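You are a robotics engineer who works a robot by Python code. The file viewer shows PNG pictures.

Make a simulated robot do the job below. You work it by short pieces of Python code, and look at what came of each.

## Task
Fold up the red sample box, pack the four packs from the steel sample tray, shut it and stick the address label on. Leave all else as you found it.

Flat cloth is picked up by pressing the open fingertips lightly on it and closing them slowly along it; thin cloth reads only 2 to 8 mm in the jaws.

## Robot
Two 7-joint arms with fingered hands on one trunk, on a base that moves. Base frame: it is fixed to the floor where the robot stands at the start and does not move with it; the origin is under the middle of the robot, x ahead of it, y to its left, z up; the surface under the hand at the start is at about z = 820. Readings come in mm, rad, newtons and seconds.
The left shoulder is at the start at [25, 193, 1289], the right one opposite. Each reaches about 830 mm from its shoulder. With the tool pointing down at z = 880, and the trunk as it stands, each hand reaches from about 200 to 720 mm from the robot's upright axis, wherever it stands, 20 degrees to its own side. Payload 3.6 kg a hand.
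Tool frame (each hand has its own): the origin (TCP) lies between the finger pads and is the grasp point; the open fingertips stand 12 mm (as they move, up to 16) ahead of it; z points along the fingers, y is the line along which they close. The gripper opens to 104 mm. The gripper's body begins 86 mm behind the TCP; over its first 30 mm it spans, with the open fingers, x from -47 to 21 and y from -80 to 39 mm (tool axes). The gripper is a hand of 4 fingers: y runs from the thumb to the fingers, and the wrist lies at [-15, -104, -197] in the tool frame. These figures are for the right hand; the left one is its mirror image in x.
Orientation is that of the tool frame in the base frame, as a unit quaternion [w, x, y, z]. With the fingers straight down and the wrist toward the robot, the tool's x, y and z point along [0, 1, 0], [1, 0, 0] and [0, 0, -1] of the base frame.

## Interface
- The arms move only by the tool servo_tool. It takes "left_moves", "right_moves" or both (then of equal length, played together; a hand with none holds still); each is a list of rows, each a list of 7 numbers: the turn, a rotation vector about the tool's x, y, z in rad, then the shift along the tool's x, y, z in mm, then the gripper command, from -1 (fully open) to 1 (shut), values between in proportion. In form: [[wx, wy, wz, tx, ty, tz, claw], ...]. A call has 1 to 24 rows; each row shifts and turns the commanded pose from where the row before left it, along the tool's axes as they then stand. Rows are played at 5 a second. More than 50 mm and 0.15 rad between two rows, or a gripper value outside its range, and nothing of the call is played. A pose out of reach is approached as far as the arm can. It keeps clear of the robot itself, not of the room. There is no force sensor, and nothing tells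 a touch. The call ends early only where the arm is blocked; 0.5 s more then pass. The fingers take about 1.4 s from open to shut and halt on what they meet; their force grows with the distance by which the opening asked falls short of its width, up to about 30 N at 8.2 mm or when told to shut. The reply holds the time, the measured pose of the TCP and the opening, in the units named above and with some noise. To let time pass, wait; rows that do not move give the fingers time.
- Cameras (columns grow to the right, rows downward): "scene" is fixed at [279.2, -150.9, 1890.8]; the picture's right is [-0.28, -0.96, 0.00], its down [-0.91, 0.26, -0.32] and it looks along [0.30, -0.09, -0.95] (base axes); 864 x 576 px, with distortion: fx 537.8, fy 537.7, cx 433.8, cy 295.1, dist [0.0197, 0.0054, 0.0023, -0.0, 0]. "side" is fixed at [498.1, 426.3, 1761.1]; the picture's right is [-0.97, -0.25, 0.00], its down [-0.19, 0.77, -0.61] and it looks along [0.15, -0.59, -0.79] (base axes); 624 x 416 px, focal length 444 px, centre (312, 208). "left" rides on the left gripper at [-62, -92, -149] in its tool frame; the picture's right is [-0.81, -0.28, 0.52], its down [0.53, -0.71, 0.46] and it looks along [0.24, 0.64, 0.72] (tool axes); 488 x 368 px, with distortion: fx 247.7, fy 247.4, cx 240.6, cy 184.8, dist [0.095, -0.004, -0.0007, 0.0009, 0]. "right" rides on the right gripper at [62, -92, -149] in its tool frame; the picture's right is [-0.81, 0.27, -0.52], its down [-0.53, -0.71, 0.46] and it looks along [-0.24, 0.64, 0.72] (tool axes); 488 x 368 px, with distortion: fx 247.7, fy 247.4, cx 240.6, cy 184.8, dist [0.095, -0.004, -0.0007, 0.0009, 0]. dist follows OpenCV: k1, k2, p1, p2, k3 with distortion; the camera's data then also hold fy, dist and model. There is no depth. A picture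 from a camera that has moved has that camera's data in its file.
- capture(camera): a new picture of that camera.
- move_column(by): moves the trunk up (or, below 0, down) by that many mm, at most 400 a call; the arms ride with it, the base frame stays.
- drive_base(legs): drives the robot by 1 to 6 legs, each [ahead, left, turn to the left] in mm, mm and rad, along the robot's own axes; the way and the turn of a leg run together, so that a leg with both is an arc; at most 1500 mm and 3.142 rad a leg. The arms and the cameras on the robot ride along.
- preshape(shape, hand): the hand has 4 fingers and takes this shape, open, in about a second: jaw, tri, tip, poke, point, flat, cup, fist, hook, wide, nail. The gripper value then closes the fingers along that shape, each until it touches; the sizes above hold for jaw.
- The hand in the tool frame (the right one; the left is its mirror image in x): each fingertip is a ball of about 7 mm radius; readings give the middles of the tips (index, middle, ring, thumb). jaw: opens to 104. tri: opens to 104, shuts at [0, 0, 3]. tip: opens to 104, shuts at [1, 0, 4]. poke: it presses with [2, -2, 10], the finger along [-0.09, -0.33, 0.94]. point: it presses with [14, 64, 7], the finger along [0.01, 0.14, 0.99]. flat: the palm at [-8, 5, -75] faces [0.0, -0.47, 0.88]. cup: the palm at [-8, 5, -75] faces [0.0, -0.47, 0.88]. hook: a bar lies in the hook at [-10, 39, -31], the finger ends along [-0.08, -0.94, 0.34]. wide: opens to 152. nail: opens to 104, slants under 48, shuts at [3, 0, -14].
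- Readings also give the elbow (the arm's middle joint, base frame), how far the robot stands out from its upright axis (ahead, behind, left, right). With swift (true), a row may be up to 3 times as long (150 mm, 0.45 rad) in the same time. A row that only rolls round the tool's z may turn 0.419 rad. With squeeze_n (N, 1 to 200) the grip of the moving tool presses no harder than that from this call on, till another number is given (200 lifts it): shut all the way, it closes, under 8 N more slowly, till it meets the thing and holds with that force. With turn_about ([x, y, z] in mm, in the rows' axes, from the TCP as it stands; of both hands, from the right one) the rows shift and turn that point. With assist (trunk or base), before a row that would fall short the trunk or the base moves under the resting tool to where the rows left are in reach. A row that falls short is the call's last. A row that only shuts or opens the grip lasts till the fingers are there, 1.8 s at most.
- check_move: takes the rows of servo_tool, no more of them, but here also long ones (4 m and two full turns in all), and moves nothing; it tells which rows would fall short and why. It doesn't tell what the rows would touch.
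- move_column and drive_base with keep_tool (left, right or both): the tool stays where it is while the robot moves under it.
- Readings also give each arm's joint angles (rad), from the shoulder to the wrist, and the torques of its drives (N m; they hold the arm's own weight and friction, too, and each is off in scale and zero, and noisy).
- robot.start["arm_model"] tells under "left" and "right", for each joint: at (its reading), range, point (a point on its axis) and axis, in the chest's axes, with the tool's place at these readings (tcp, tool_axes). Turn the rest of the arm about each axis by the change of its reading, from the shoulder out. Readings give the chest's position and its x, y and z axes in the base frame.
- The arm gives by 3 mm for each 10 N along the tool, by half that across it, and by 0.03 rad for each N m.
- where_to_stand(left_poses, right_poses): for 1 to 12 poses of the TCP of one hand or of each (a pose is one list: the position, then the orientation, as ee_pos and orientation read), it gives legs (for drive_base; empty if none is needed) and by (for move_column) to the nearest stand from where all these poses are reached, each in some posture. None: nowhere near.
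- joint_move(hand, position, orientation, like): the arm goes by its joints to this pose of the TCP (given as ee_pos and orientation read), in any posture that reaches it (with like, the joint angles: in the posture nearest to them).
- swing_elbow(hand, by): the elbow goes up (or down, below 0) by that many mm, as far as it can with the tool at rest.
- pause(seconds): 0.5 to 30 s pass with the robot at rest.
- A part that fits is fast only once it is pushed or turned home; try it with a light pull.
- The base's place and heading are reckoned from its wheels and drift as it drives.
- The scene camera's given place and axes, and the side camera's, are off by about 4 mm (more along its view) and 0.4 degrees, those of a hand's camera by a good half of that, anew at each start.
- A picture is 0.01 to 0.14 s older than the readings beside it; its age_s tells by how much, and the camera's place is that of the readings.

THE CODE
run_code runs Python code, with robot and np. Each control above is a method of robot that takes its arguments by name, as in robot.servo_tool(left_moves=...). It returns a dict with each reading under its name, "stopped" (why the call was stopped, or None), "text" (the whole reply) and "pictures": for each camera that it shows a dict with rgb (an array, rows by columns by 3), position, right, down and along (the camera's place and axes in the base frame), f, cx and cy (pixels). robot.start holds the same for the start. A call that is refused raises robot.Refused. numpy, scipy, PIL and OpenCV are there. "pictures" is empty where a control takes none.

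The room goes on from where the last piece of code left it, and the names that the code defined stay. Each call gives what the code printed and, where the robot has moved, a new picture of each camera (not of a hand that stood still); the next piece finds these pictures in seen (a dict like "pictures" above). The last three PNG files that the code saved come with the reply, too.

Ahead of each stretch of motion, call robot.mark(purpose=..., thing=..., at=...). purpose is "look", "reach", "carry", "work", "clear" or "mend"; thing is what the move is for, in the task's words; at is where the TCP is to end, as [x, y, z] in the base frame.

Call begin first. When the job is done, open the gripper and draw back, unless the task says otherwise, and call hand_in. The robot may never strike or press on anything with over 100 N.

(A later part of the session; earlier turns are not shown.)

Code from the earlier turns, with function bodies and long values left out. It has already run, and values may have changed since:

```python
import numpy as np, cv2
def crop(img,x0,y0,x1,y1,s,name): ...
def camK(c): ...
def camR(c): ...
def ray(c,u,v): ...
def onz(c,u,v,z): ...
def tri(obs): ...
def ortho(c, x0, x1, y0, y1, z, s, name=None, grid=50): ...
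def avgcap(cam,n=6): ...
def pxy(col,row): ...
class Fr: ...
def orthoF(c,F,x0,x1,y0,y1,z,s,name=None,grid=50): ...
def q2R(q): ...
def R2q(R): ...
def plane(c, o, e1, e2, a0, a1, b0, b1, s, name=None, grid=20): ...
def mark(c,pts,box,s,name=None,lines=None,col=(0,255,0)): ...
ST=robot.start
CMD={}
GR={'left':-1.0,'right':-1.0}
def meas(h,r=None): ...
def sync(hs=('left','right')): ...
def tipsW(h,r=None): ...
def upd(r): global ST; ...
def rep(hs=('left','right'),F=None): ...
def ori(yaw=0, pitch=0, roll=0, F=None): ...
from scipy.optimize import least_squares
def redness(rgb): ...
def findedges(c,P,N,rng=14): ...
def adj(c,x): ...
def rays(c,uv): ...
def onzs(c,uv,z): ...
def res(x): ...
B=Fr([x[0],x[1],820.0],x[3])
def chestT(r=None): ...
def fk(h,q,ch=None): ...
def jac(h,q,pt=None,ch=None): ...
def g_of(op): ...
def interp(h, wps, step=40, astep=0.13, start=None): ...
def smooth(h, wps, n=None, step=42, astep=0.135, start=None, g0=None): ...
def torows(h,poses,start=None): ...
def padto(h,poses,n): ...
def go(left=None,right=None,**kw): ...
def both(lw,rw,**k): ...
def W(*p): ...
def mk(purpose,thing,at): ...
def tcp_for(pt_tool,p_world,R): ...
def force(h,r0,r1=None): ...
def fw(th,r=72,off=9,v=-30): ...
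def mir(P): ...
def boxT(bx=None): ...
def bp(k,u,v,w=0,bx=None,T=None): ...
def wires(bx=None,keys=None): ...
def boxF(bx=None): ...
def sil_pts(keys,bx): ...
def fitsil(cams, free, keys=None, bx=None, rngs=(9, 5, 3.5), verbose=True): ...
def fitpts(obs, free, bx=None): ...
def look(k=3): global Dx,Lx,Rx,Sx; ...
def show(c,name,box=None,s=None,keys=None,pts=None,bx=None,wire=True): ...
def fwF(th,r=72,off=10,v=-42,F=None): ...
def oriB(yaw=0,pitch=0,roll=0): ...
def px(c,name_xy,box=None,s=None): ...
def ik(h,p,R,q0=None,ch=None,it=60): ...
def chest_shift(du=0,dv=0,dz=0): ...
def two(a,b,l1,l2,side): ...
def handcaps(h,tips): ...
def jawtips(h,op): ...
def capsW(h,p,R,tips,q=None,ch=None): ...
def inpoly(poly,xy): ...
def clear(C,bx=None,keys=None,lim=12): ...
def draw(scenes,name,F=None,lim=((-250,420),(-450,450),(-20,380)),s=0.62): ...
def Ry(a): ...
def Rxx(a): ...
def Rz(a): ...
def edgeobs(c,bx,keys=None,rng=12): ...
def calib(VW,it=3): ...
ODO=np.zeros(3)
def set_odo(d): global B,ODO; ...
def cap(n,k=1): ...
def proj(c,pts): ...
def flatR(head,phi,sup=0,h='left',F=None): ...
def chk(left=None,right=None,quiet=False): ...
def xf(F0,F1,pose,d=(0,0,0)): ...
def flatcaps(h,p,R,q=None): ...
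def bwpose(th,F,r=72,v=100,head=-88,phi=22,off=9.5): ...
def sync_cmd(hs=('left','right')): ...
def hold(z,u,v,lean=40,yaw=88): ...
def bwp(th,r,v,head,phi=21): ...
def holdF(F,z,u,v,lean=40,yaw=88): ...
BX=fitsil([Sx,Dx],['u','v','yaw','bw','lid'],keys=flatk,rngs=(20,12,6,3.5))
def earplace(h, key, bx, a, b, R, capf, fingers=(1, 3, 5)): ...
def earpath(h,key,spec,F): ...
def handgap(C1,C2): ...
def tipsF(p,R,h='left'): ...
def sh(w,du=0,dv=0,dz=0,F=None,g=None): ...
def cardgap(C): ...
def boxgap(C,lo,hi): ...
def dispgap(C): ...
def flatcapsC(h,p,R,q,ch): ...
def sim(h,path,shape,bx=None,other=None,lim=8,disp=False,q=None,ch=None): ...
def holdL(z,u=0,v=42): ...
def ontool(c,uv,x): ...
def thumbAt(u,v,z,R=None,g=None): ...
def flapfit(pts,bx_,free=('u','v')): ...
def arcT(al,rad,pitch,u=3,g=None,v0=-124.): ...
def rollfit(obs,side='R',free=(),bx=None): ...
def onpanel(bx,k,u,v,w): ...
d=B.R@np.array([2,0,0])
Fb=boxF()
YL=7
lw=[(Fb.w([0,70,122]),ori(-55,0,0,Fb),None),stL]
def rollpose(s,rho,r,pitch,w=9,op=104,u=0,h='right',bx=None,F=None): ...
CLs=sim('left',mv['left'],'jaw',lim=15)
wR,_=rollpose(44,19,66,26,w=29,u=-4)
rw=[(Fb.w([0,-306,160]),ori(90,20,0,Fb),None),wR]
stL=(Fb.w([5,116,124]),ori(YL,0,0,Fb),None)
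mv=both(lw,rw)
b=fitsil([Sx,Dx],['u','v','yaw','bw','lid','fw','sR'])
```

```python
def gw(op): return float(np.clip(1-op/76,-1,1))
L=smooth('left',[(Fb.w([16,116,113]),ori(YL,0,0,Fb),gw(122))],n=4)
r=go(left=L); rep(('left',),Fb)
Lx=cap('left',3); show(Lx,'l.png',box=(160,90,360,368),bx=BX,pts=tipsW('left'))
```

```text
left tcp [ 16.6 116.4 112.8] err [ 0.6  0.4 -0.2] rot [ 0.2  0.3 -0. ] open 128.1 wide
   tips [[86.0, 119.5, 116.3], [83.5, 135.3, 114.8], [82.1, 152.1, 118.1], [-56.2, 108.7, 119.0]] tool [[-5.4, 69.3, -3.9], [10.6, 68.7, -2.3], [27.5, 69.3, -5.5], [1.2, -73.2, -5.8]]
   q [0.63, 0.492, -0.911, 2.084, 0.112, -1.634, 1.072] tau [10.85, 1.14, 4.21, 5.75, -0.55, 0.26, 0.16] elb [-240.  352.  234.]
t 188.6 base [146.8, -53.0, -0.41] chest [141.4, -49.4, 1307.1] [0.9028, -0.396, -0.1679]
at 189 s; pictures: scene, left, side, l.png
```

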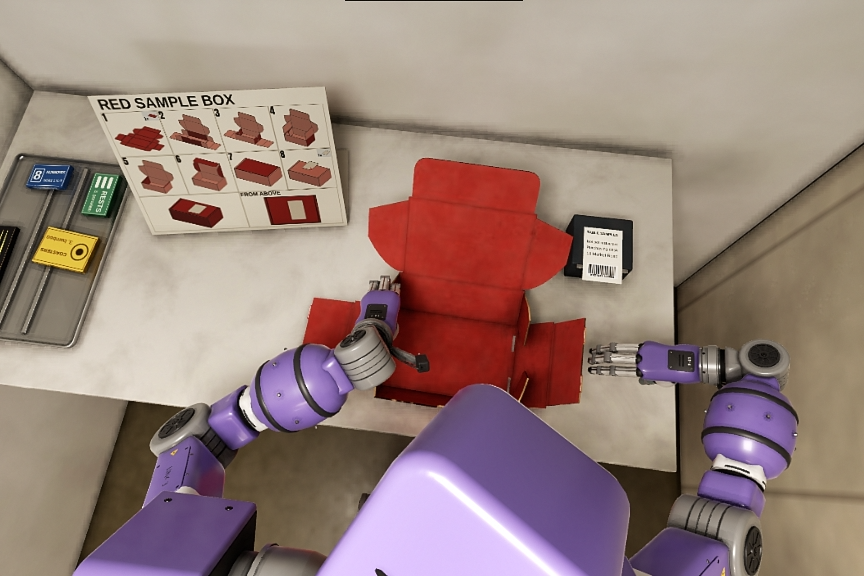

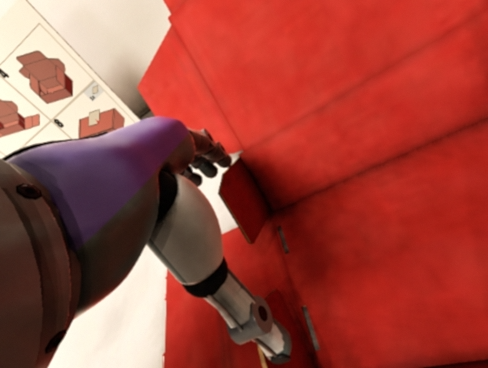

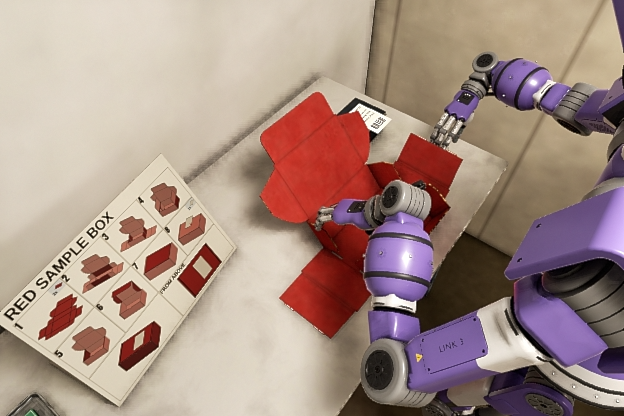

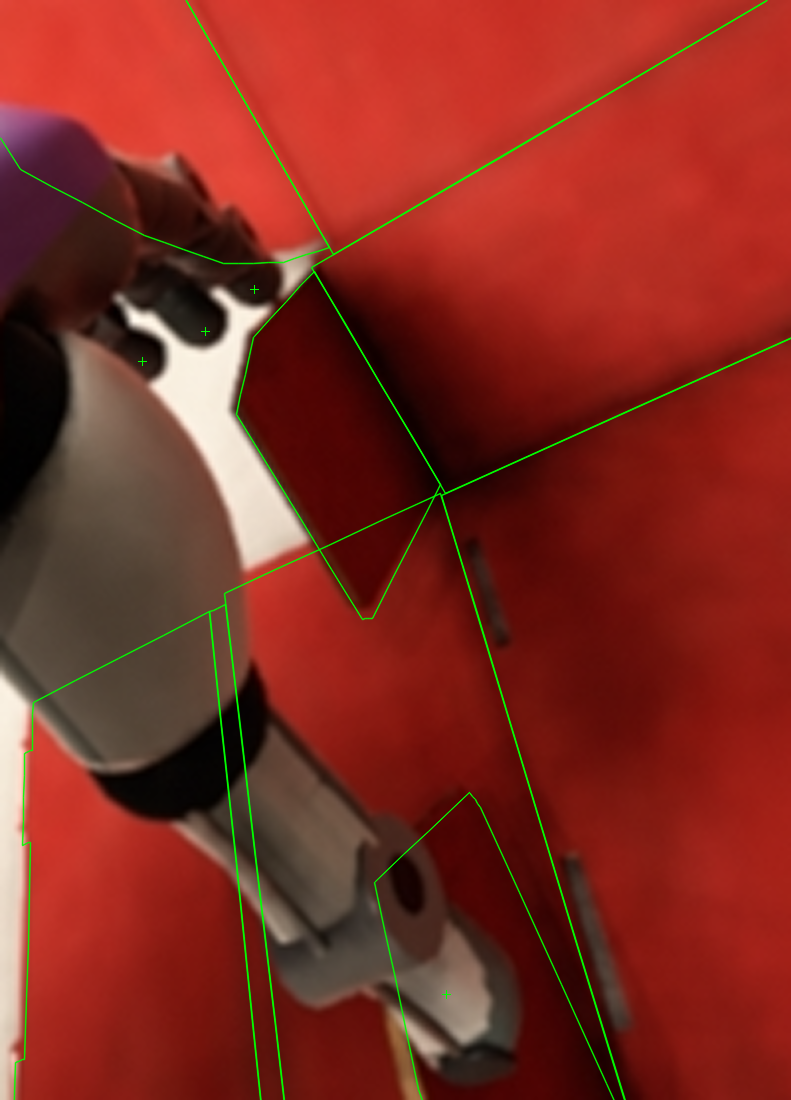

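```python
MT=np.array([10.6,68.7,-2.3])
def earc(th,a,b,v=136.5):
    t=np.radians(th); return np.array([82+a*np.cos(t)-b*np.sin(t),v,1.5+a*np.sin(t)+b*np.cos(t)])
def midAt(P,pitch,mt=MT,yaw=YL,g=None):
    R=ori(yaw,pitch,0,Fb); return (tcp_for(mt,Fb.w(P),R),R,GR['left'] if g is None else g)
L=[midAt(earc(48,82,65.8),0),midAt(earc(49,77.9,64.1),0)]
for th in (53,59,66,73,80,84,86):
    s=(th-49)/37; L.append(midAt(earc(th,77.9+1.8*s,64.1-4*s),-2*s))
WT=np.array([[-5.4,69.3,-3.9],[10.6,68.7,-2.3],[27.5,69.3,-5.5],[1.2,-73.2,-5.8]])
_=sim('left',L,lambda g:WT,bx=[dict(BX,bw=t) for t in (49,49,53,59,66,73,80,84,86)],lim=10)
r0L=ST
if chk(left=L):
    mk('work','red sample box: pull back wall upright',L[-1][0]); r=go(left=L); rep(('left',),Fb); print(force('left',r0L))
    look(); b=fitsil([Sx,Dx],['u','v','yaw','bw','lid','fw','sR'],bx=dict(BX,bw=85)); show(Sx,'s.png',box=(320,200,620,450),bx=b); show(Lx,'l.png',bx=b,pts=tipsW('left')); show(Dx,'d.png',box=(260,70,500,330),bx=b)
```

```text
0 [[88.0, 137.0, 106.0], [-52.0, 110.0, 110.0]] ik 0 q4 2.05 {'ebL/i2': 9, 'ebL/m2': 1}  
1 [[85.0, 136.0, 102.0], [-55.0, 110.0, 106.0]] ik 0 q4 2.05 {'ebL/i2': 7, 'ebL/m2': -4, 'ebL/r2': 9}  
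2 [[78.0, 137.0, 102.0], [-62.0, 110.0, 106.0]] ik 0 q4 2.07 {'ebL/i2': 7, 'ebL/m2': -4, 'ebL/r2': 9}  
3 [[68.0, 136.0, 101.0], [-71.0, 110.0, 106.0]] ik 0 q4 2.1 {'ebL/i2': 7, 'ebL/m2': -4, 'ebL/r2': 10}  
4 [[57.0, 136.0, 99.0], [-82.0, 110.0, 105.0]] ik 0 q4 2.13 {'ebL/i2': 6, 'ebL/m2': -4, 'ebL/r2': 10}  
5 [[46.0, 136.0, 95.0], [-93.0, 110.0, 102.0]] ik 0 q4 2.16 {'ebL/i2': 6, 'ebL/m2': -4}  
6 [[36.0, 137.0, 90.0], [-104.0, 110.0, 98.0]] ik 0 q4 2.18 {'ebL/i2': 6, 'ebL/m2': -4}  
7 [[30.0, 137.0, 87.0], [-109.0, 110.0, 95.0]] ik 0 q4 2.18 {'fw/t2': 8, 'ebL/i2': 6, 'ebL/m2': -4}  
8 [[28.0, 136.0, 85.0], [-112.0, 110.0, 94.0]] ik 0 q4 2.19 {'fw/t2': 6, 'ebL/i2': 6, 'ebL/m2': -4}  
every row is in reach
left tcp [-40.4 118.5  86.3] err [-1.1  0.9  1. ] rot [ 0.1 -0.4  0.1] open 121.7 wide
   tips [[27.6, 120.7, 87.2], [23.7, 137.5, 85.1], [25.1, 154.4, 89.9], [-107.4, 110.0, 91.5]] tool [[-6.2, 67.7, -2.7], [10.9, 66.0, -0.6], [27.5, 69.3, -5.5], [-0.1, -67.6, -3.4]]
   q [0.503, 0.552, -0.965, 2.196, 0.028, -1.635, 1.147] tau [8.1, 1.6, 2.95, 5.0, -0.17, 0.15, 0.01] elb [-274.  367.  228.]
t 190.9 base [146.8, -53.0, -0.41] chest [141.3, -49.4, 1306.8] [0.9026, -0.3959, -0.1691]
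[0.  0.5 4.9]
{'u': (49.5, 0.2), 'v': (-48.4, 0.3), 'yaw': (-1.8, 0.1), 'bw': (89.7, 0.3), 'lid': (-2.1, 0.5), 'fw': (66.2, 1.2), 'sR': (44.6, 0.4)} n [231, 216] rms 0.74
at 191 s; pictures: scene, left, side, s.png, l.png, d.png
```

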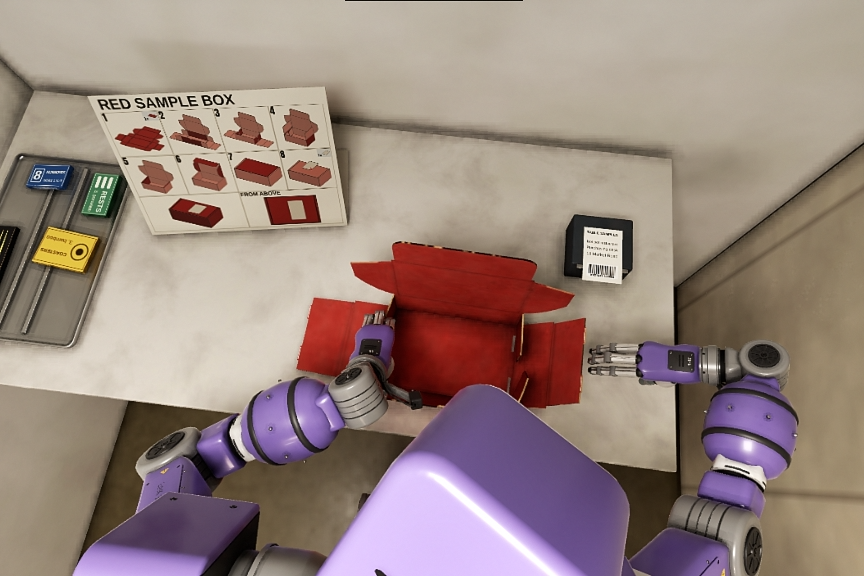

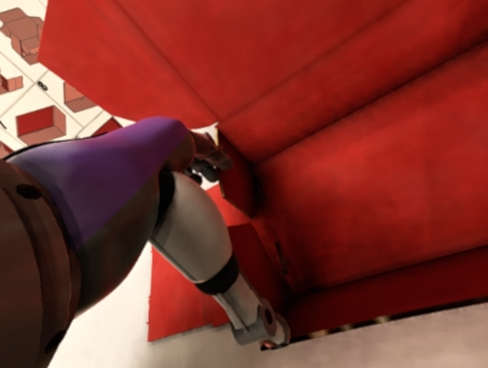

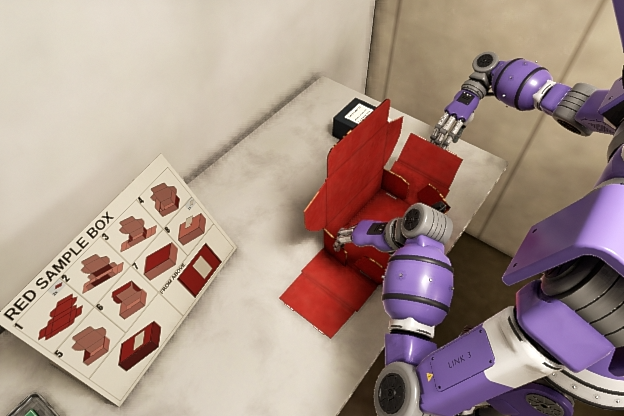

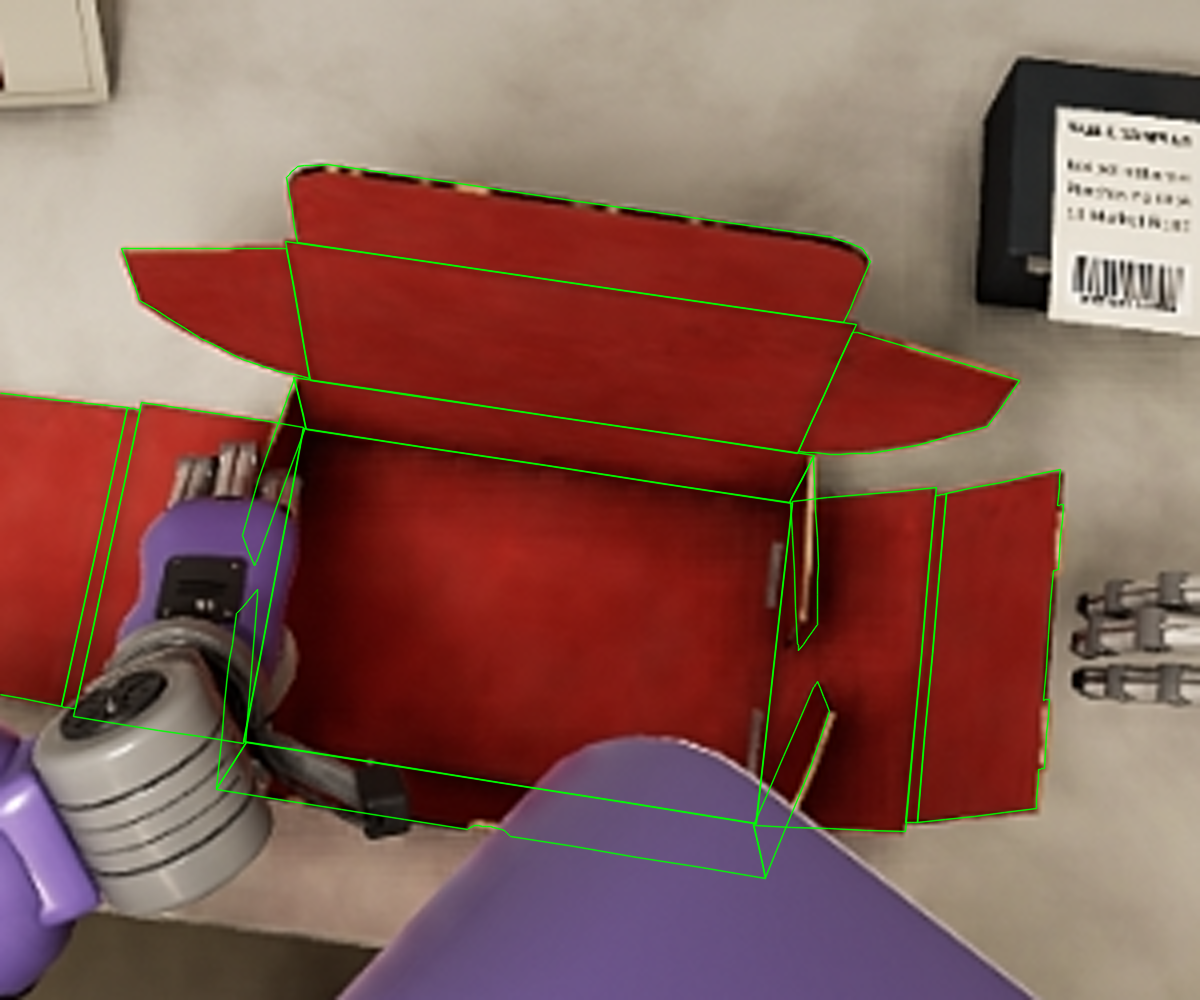

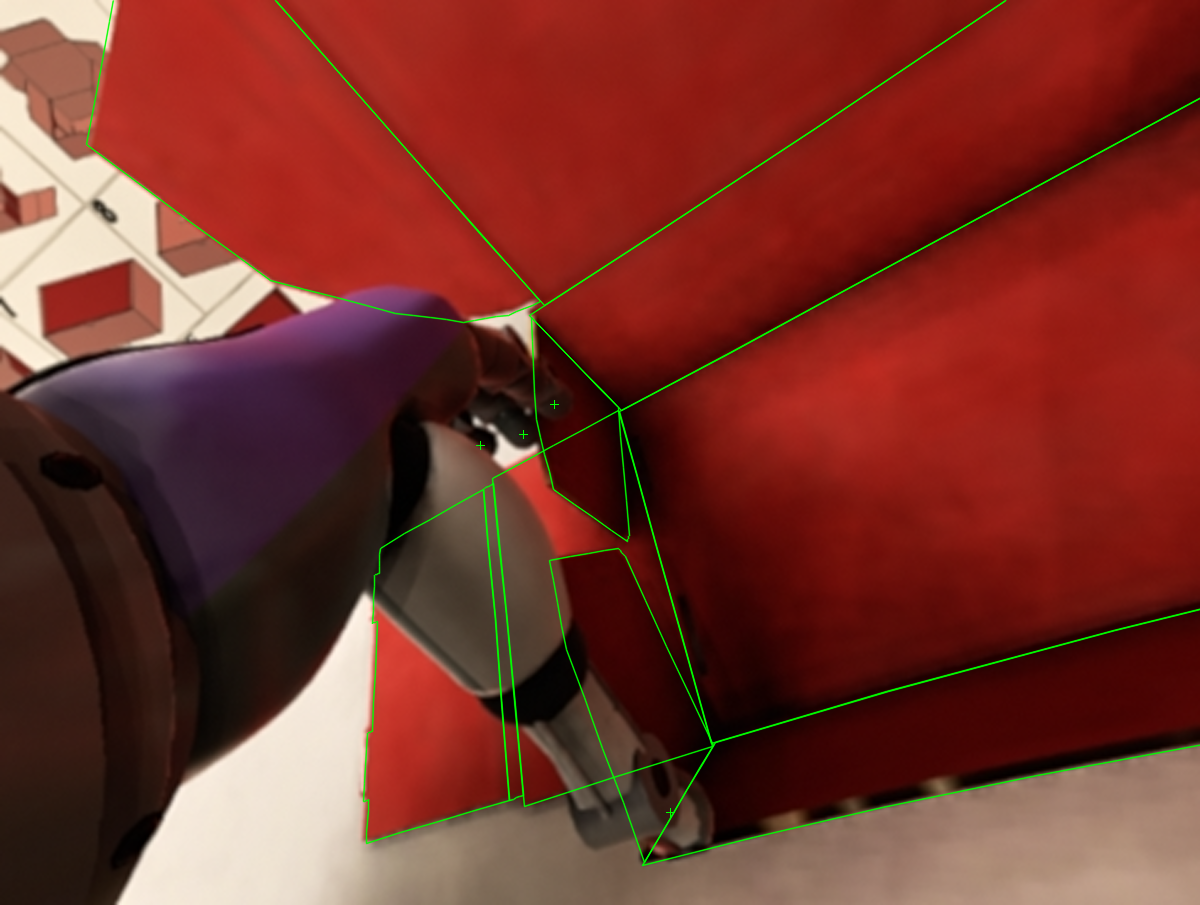

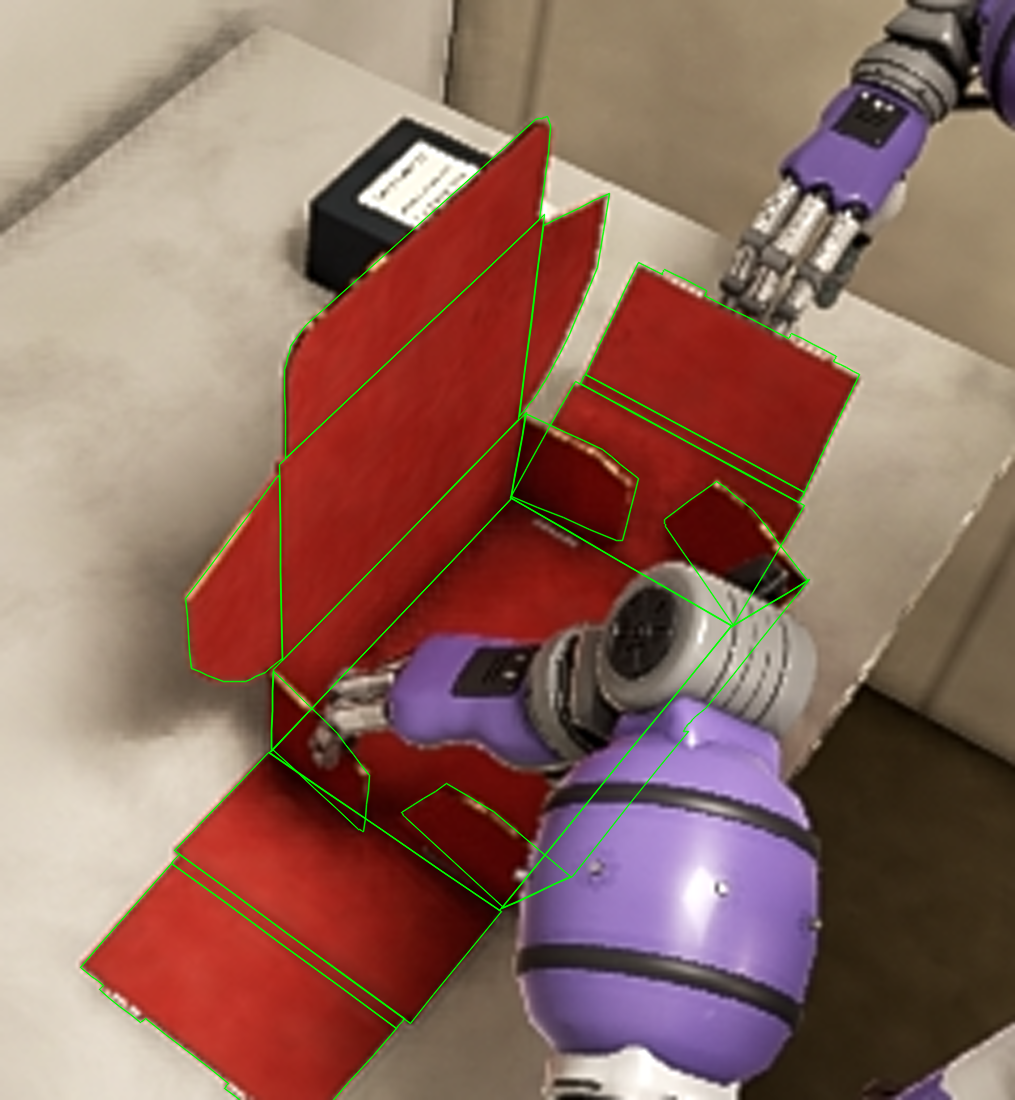

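```python
BX.update(u=49.3,v=-48.3,yaw=-1.8,bw=89.5,lid=-2,ebR=85); Fb=boxF()
def widetips(op):
    y=op/2+6.3
    zm=np.interp(y,[7,59,66,68.7,82],[4,3.8,-0.6,-2.3,-12]); zt=np.interp(y,[8,60,67.6,73.2,82],[3,2,-3.2,-6.2,-13.5])
    return np.array([[-5.6,y-0.5,zm-1.5],[10.8,y,zm],[27.5,y,zm-3.3],[0,-y,zt]])
def span2(Pm,Pt,vm=137.3):
    def mkp(x):
        R=ori(YL,x[0],0,Fb); t=widetips(x[1]); p=tcp_for(t[1],Fb.w([Pm[0],vm,Pm[1]]),R); return p,R,t
    def rs(x):
        p,R,t=mkp(x); q=Fb.l(p+R@t[3]); return [q[0]-Pt[0],q[2]-Pt[1]]
    x=least_squares(rs,[0,120]).x; p,R,t=mkp(x); return (p,R,gw(x[1]))
Pm=(25.5,84.2)
L=[span2(Pm,(-112,92)),span2(Pm,(-117,91)),span2(Pm,(-117,89)),span2(Pm,(-117,86.5)),span2(Pm,(-116.6,83.8))]
print([(round(76*(1-g),1),Fb.l(p).round(1).tolist()) for p,R,g in L])
mk('work','red sample box: pull front wall upright',L[-1][0]); r=go(left=L); rep(('left',),Fb); print(force('left',r0L))
look(); b=fitsil([Sx,Dx],['u','v','yaw','bw','lid','fw']); show(Lx,'l.png',box=(160,110,360,368),bx=b,pts=tipsW('left')); show(Rx,'r.png',box=(140,40,340,200),bx=b,pts=tipsW('left'))
```

```text
[(127.5, [-42.8, 118.0, 84.2]), (132.5, [-45.3, 117.7, 82.1]), (132.4, [-45.2, 117.7, 81.2]), (132.3, [-45.1, 117.7, 79.9]), (131.9, [-44.8, 117.8, 78.7])]
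left tcp [-45.4 119.4  78.1] err [-0.6  1.6 -0.6] rot [0.2 0.1 0. ] open 132.5 wide
   tips [[27.5, 123.2, 84.8], [27.6, 139.2, 85.2], [24.8, 155.7, 87.5], [-118.8, 110.8, 84.3]] tool [[-5.1, 72.9, -6.1], [10.8, 74.9, -6.5], [27.5, 74.2, -8.7], [0.4, -73.8, -6.8]]
   q [0.471, 0.564, -0.993, 2.201, -0.045, -1.6, 1.166] tau [7.7, 1.69, 3.35, 5.71, -0.33, 0.2, 0.07] elb [-288.  372.  223.]
t 192.4 base [146.8, -53.0, -0.41] chest [141.6, -49.5, 1306.8] [0.9026, -0.3959, -0.1693]
[0.4 0.2 3.1]
{'u': (51.4, 0.2), 'v': (-48.6, 0.3), 'yaw': (-2.6, 0.0), 'bw': (87.7, 0.3), 'lid': (-1.7, 0.4), 'fw': (63.8, 1.8)} n [230, 227] rms 0.7
at 193 s; pictures: scene, left, side, l.png, r.png
```

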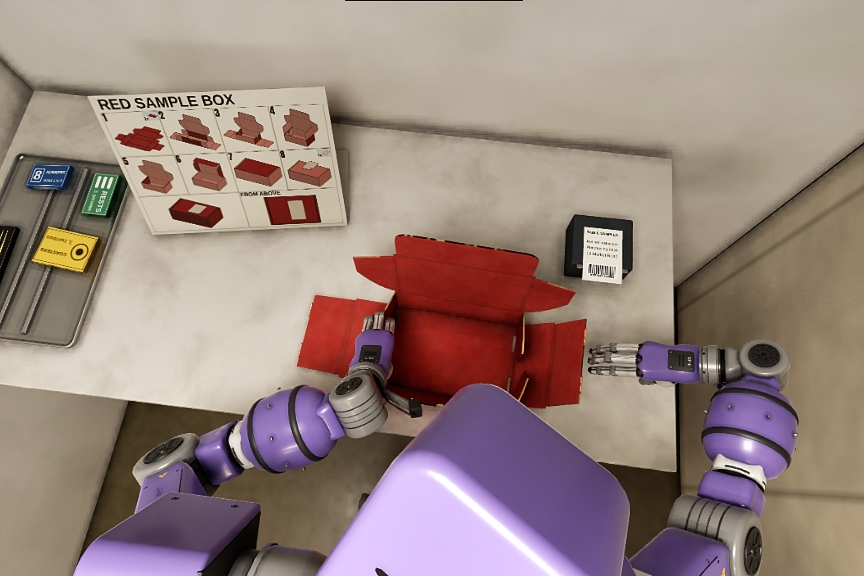

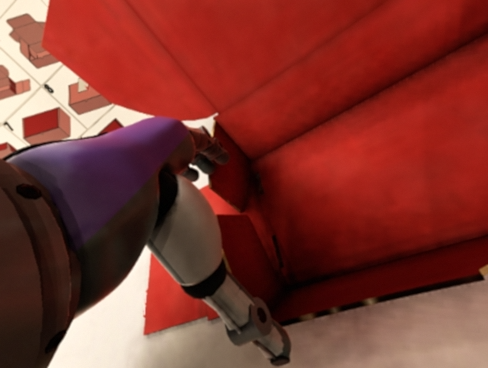

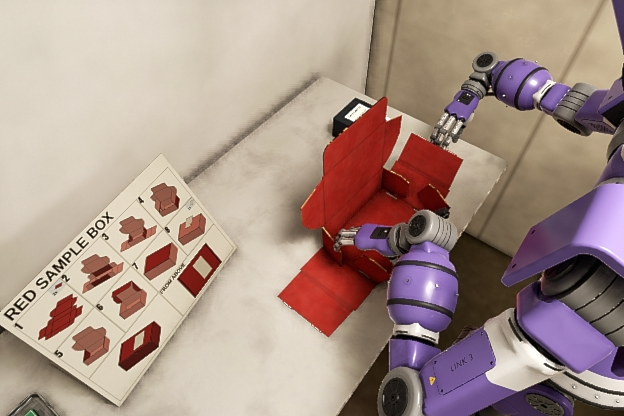

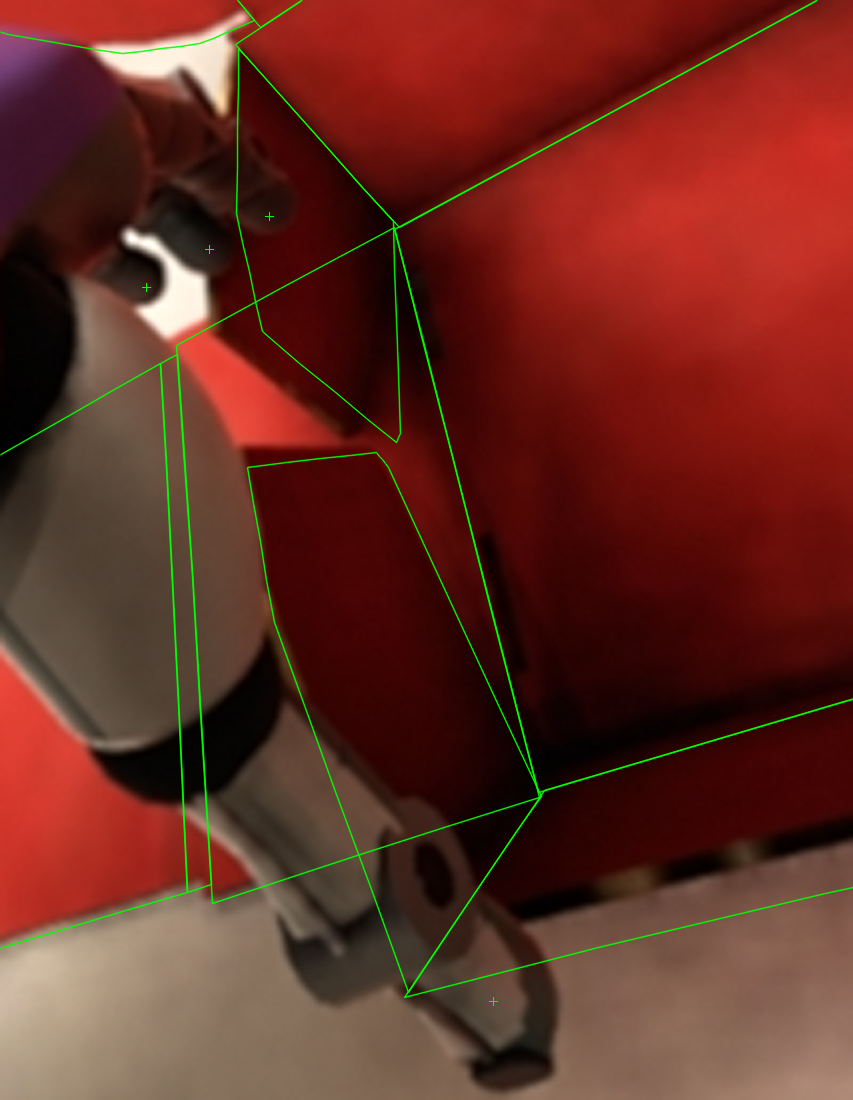

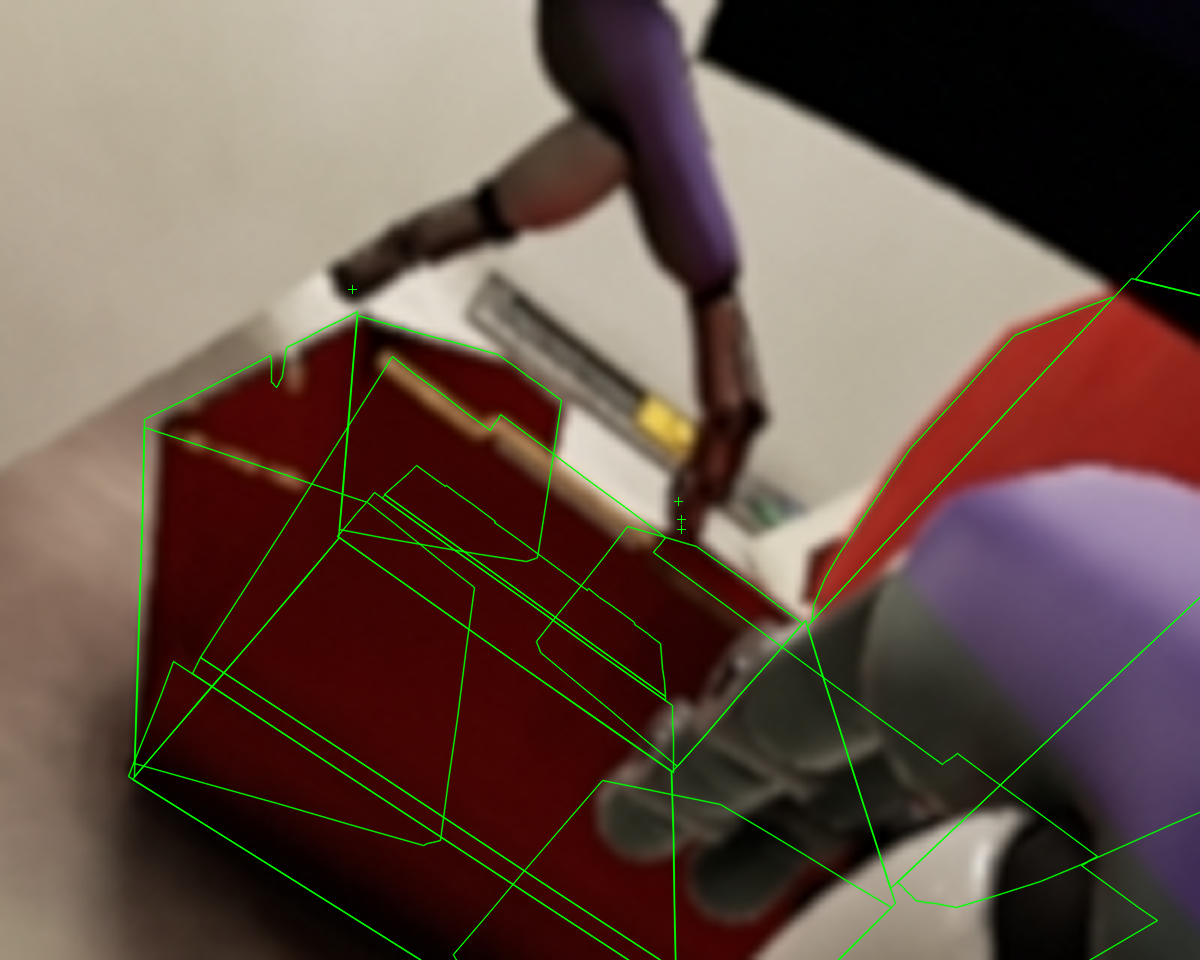

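```python
BX.update(u=51.3,v=-48.6,yaw=-2.6,bw=87.7,lid=-1.7,ebL=78,fw=68); Fb=boxF(); YL=7.8
print(Fb.l(tipsW('left')).round(1), Fb.l(CMD['left'][0]).round(1))
def widetips(op):
    y=op/2+7
    zm=np.interp(y,[7,59,66,68.7,74.9,82],[4,3.8,-0.6,-2.3,-6.5,-12]); zt=np.interp(y,[8,60,67.6,73.5,82],[3,2,-3.2,-6.5,-13.5])
    return np.array([[-5.6,y-0.5,zm-1.0],[10.8,y,zm],[27.5,y,zm-3],[0,-y,zt]])
vm=Fb.l(CMD['left'][0]+CMD['left'][1]@widetips(132)[1])[1]; print(vm)
Pm=(23.3,84.2)
def fwc(th,rad=88.3): t=np.radians(th-1.8); return (-82-rad*np.cos(t),1.5+rad*np.sin(t))
L=[span2(Pm,(-118,86.5),vm),span2(Pm,(-117,84.2),vm)]+[span2(Pm,fwc(t),vm) for t in (70,73,76,79,82,85,87,87)]
print([(round(76*(1-g),1),Fb.l(p).round(1).tolist()) for p,R,g in L])
r=go(left=L); rep(('left',),Fb); print(force('left',r0L))
look(); b=fitsil([Sx,Dx],['u','v','yaw','bw','lid','fw'],bx=dict(BX,fw=86)); show(Lx,'l.png',box=(160,110,488,368),bx=b,pts=tipsW('left')); show(Rx,'r.png',box=(140,40,340,200),bx=b,pts=tipsW('left')); show(Sx,'s.png',box=(320,200,620,450),bx=b)
```

```text
[[  23.8  123.8   84.8]
 [  23.6  139.8   85.2]
 [  20.6  156.3   87.5]
 [-122.3  109.3   84.3]] [-48.5 117.4  78.7]
137.953605056303
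[(130.1, [-46.7, 117.5, 80.2]), (129.1, [-46.1, 117.5, 79.4]), (126.9, [-45.0, 117.7, 79.7]), (122.5, [-42.8, 118.0, 81.9]), (118.0, [-40.6, 118.3, 84.0]), (113.5, [-38.4, 118.6, 86.0]), (109.0, [-36.1, 118.9, 88.0]), (104.4, [-33.8, 119.2, 89.5]), (101.3, [-32.2, 119.4, 89.8]), (101.3, [-32.2, 119.4, 89.8])]
left tcp [-32.2 120.2  89.3] err [ 0.   0.7 -0.5] rot [ 0.1 -0.1 -0.1] open 103.0 wide
   tips [[22.0, 121.7, 84.3], [23.8, 138.7, 83.8], [21.8, 154.6, 87.2], [-90.5, 112.1, 89.6]] tool [[-5.8, 54.1, 3.4], [10.8, 58.1, 3.8], [26.9, 58.2, 0.5], [-0.2, -58.8, 1.4]]
   q [0.522, 0.546, -0.944, 2.173, 0.052, -1.625, 1.122] tau [9.17, 0.94, 3.79, 6.3, -0.55, 0.29, 0.09] elb [-278.  364.  228.]
t 194.7 base [146.8, -53.0, -0.41] chest [141.8, -49.5, 1306.8] [0.9025, -0.3959, -0.1695]
[0.3 0.3 0.6]
{'u': (57.0, 1.2), 'v': (-52.3, 0.6), 'yaw': (-4.1, 0.3), 'bw': (68.9, 1.3), 'lid': (21.9, 2.0), 'fw': (262.4, 50.0)} n [66, 92] rms 1.26
at 195 s; pictures: scene, left, side, l.png, r.png, s.png
```

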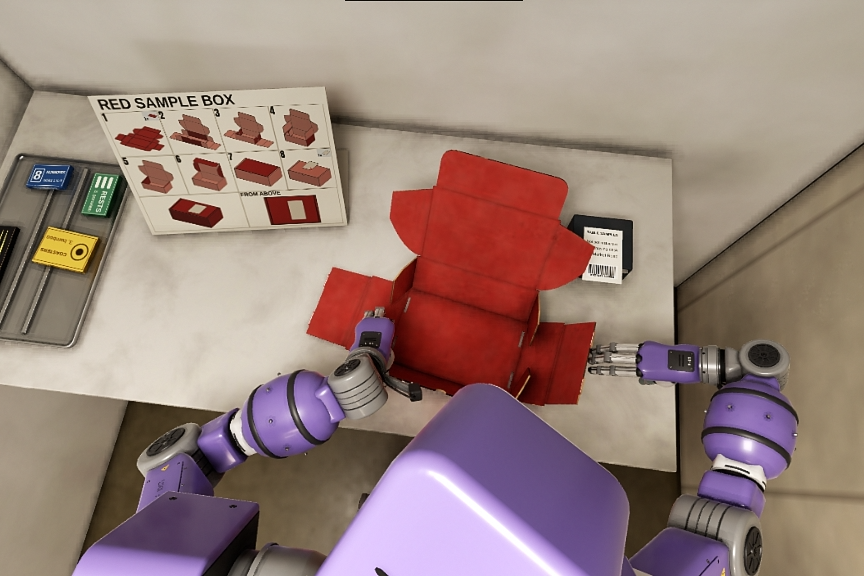

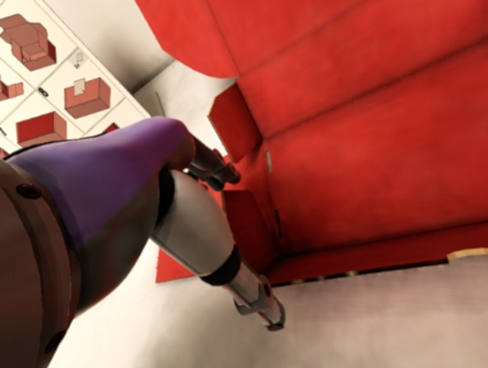

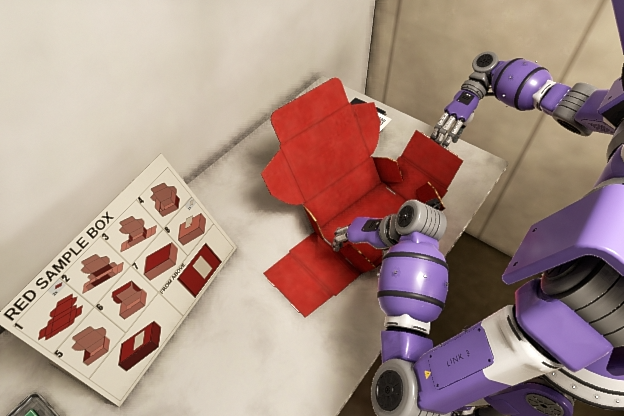

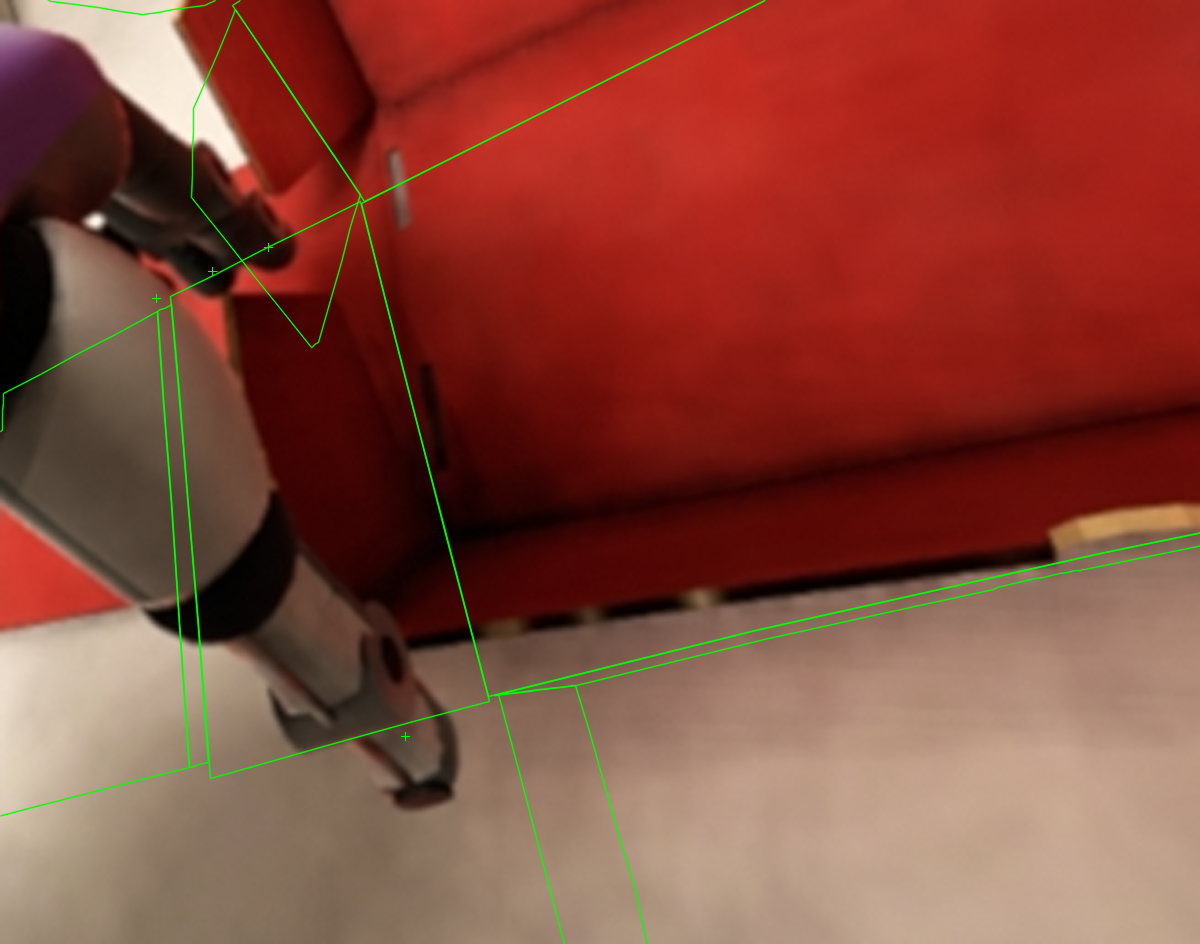

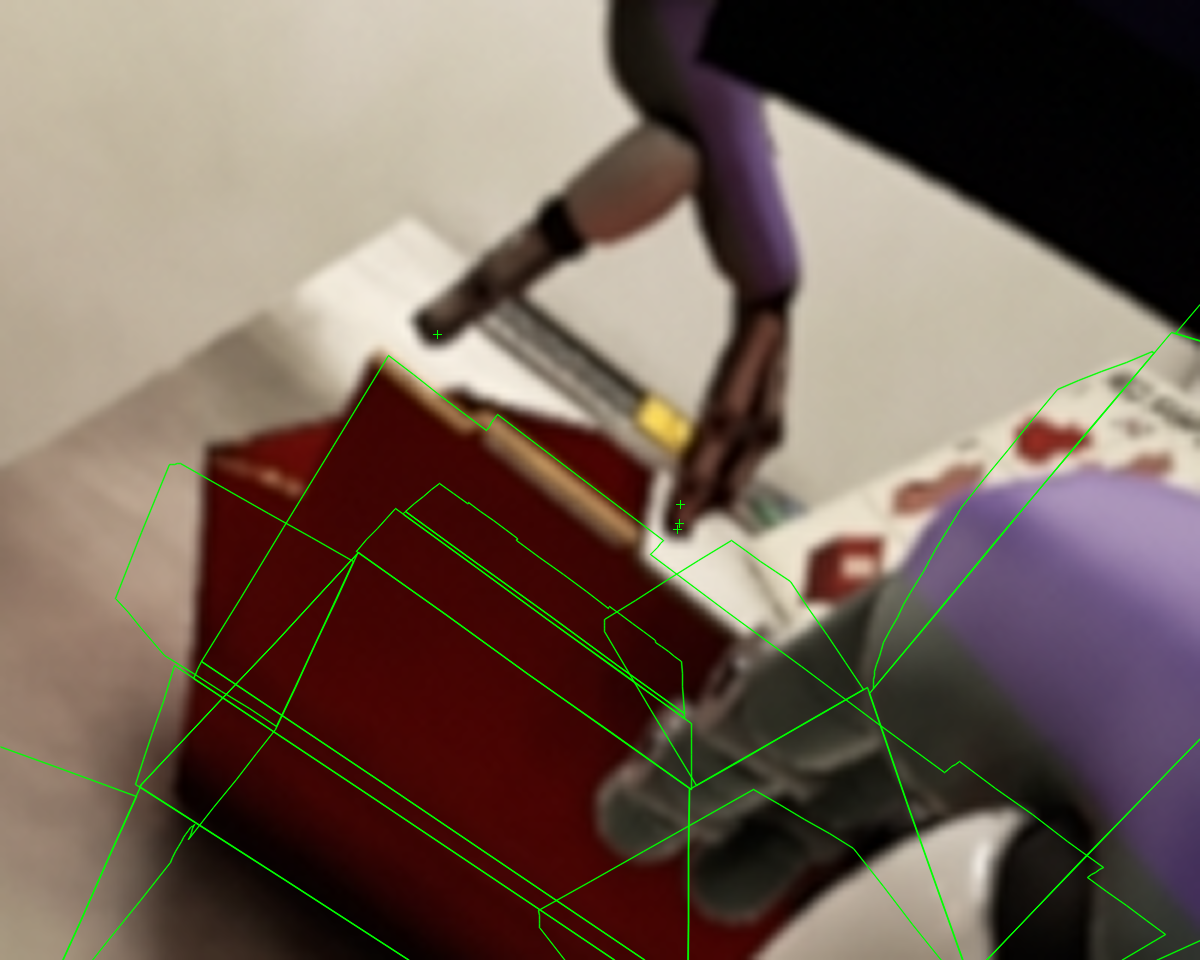

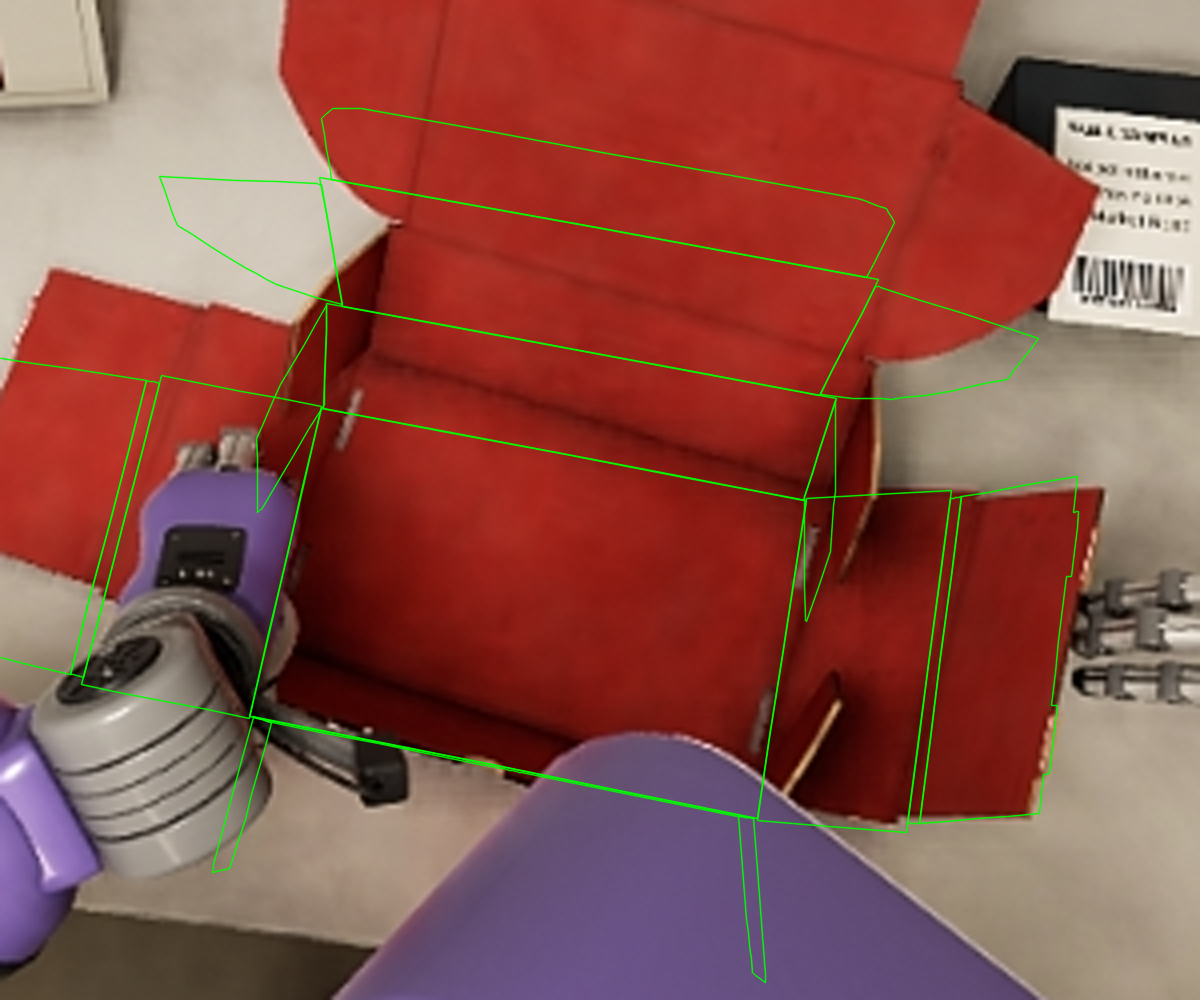

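```python
sb=(320,200,620,450)
obs=[(Sx,'iL',(76,301.5),px(Sx,(51,270),sb)),(Sx,'base',(82,127.5),px(Sx,(370,353),sb)),(Sx,'base',(82,-127.5),px(Sx,(806,487),sb)),(Sx,'dR',(294,-192),px(Sx,(1100,189),sb)),(Sx,'iR',(76,-301.5),px(Sx,(1104,489),sb)),(Sx,'iR',(-76,-301.5),px(Sx,(1033,816),sb))]
b=fitpts(obs,['u','v','yaw','bw','sR'],bx=dict(BX,bw=55,lid=0,fw=68))
b=fitsil([Sx,Dx],['u','v','yaw','bw','lid','sR'],bx=b)
show(Sx,'s.png',box=(290,130,640,450),bx=b); show(Lx,'l.png',bx=b,pts=tipsW('left')); show(Dx,'d.png',box=(250,60,500,330),bx=b)
```

```text
{'u': 79.0, 'v': -56.9, 'yaw': -10.2, 'bw': 57.4, 'sR': 42.4} [-1.5 -0.6 -2.9 -0.9  5.8  0.5 -1.  -0.1  0.2  0.1 -0.5  0.4]
{'u': (78.7, 0.2), 'v': (-58.9, 0.3), 'yaw': (-10.3, 0.1), 'bw': (57.2, 0.6), 'lid': (-0.6, 0.8), 'sR': (44.5, 0.4)} n [241, 228] rms 0.68
at 195 s; pictures: s.png, l.png, d.png
```

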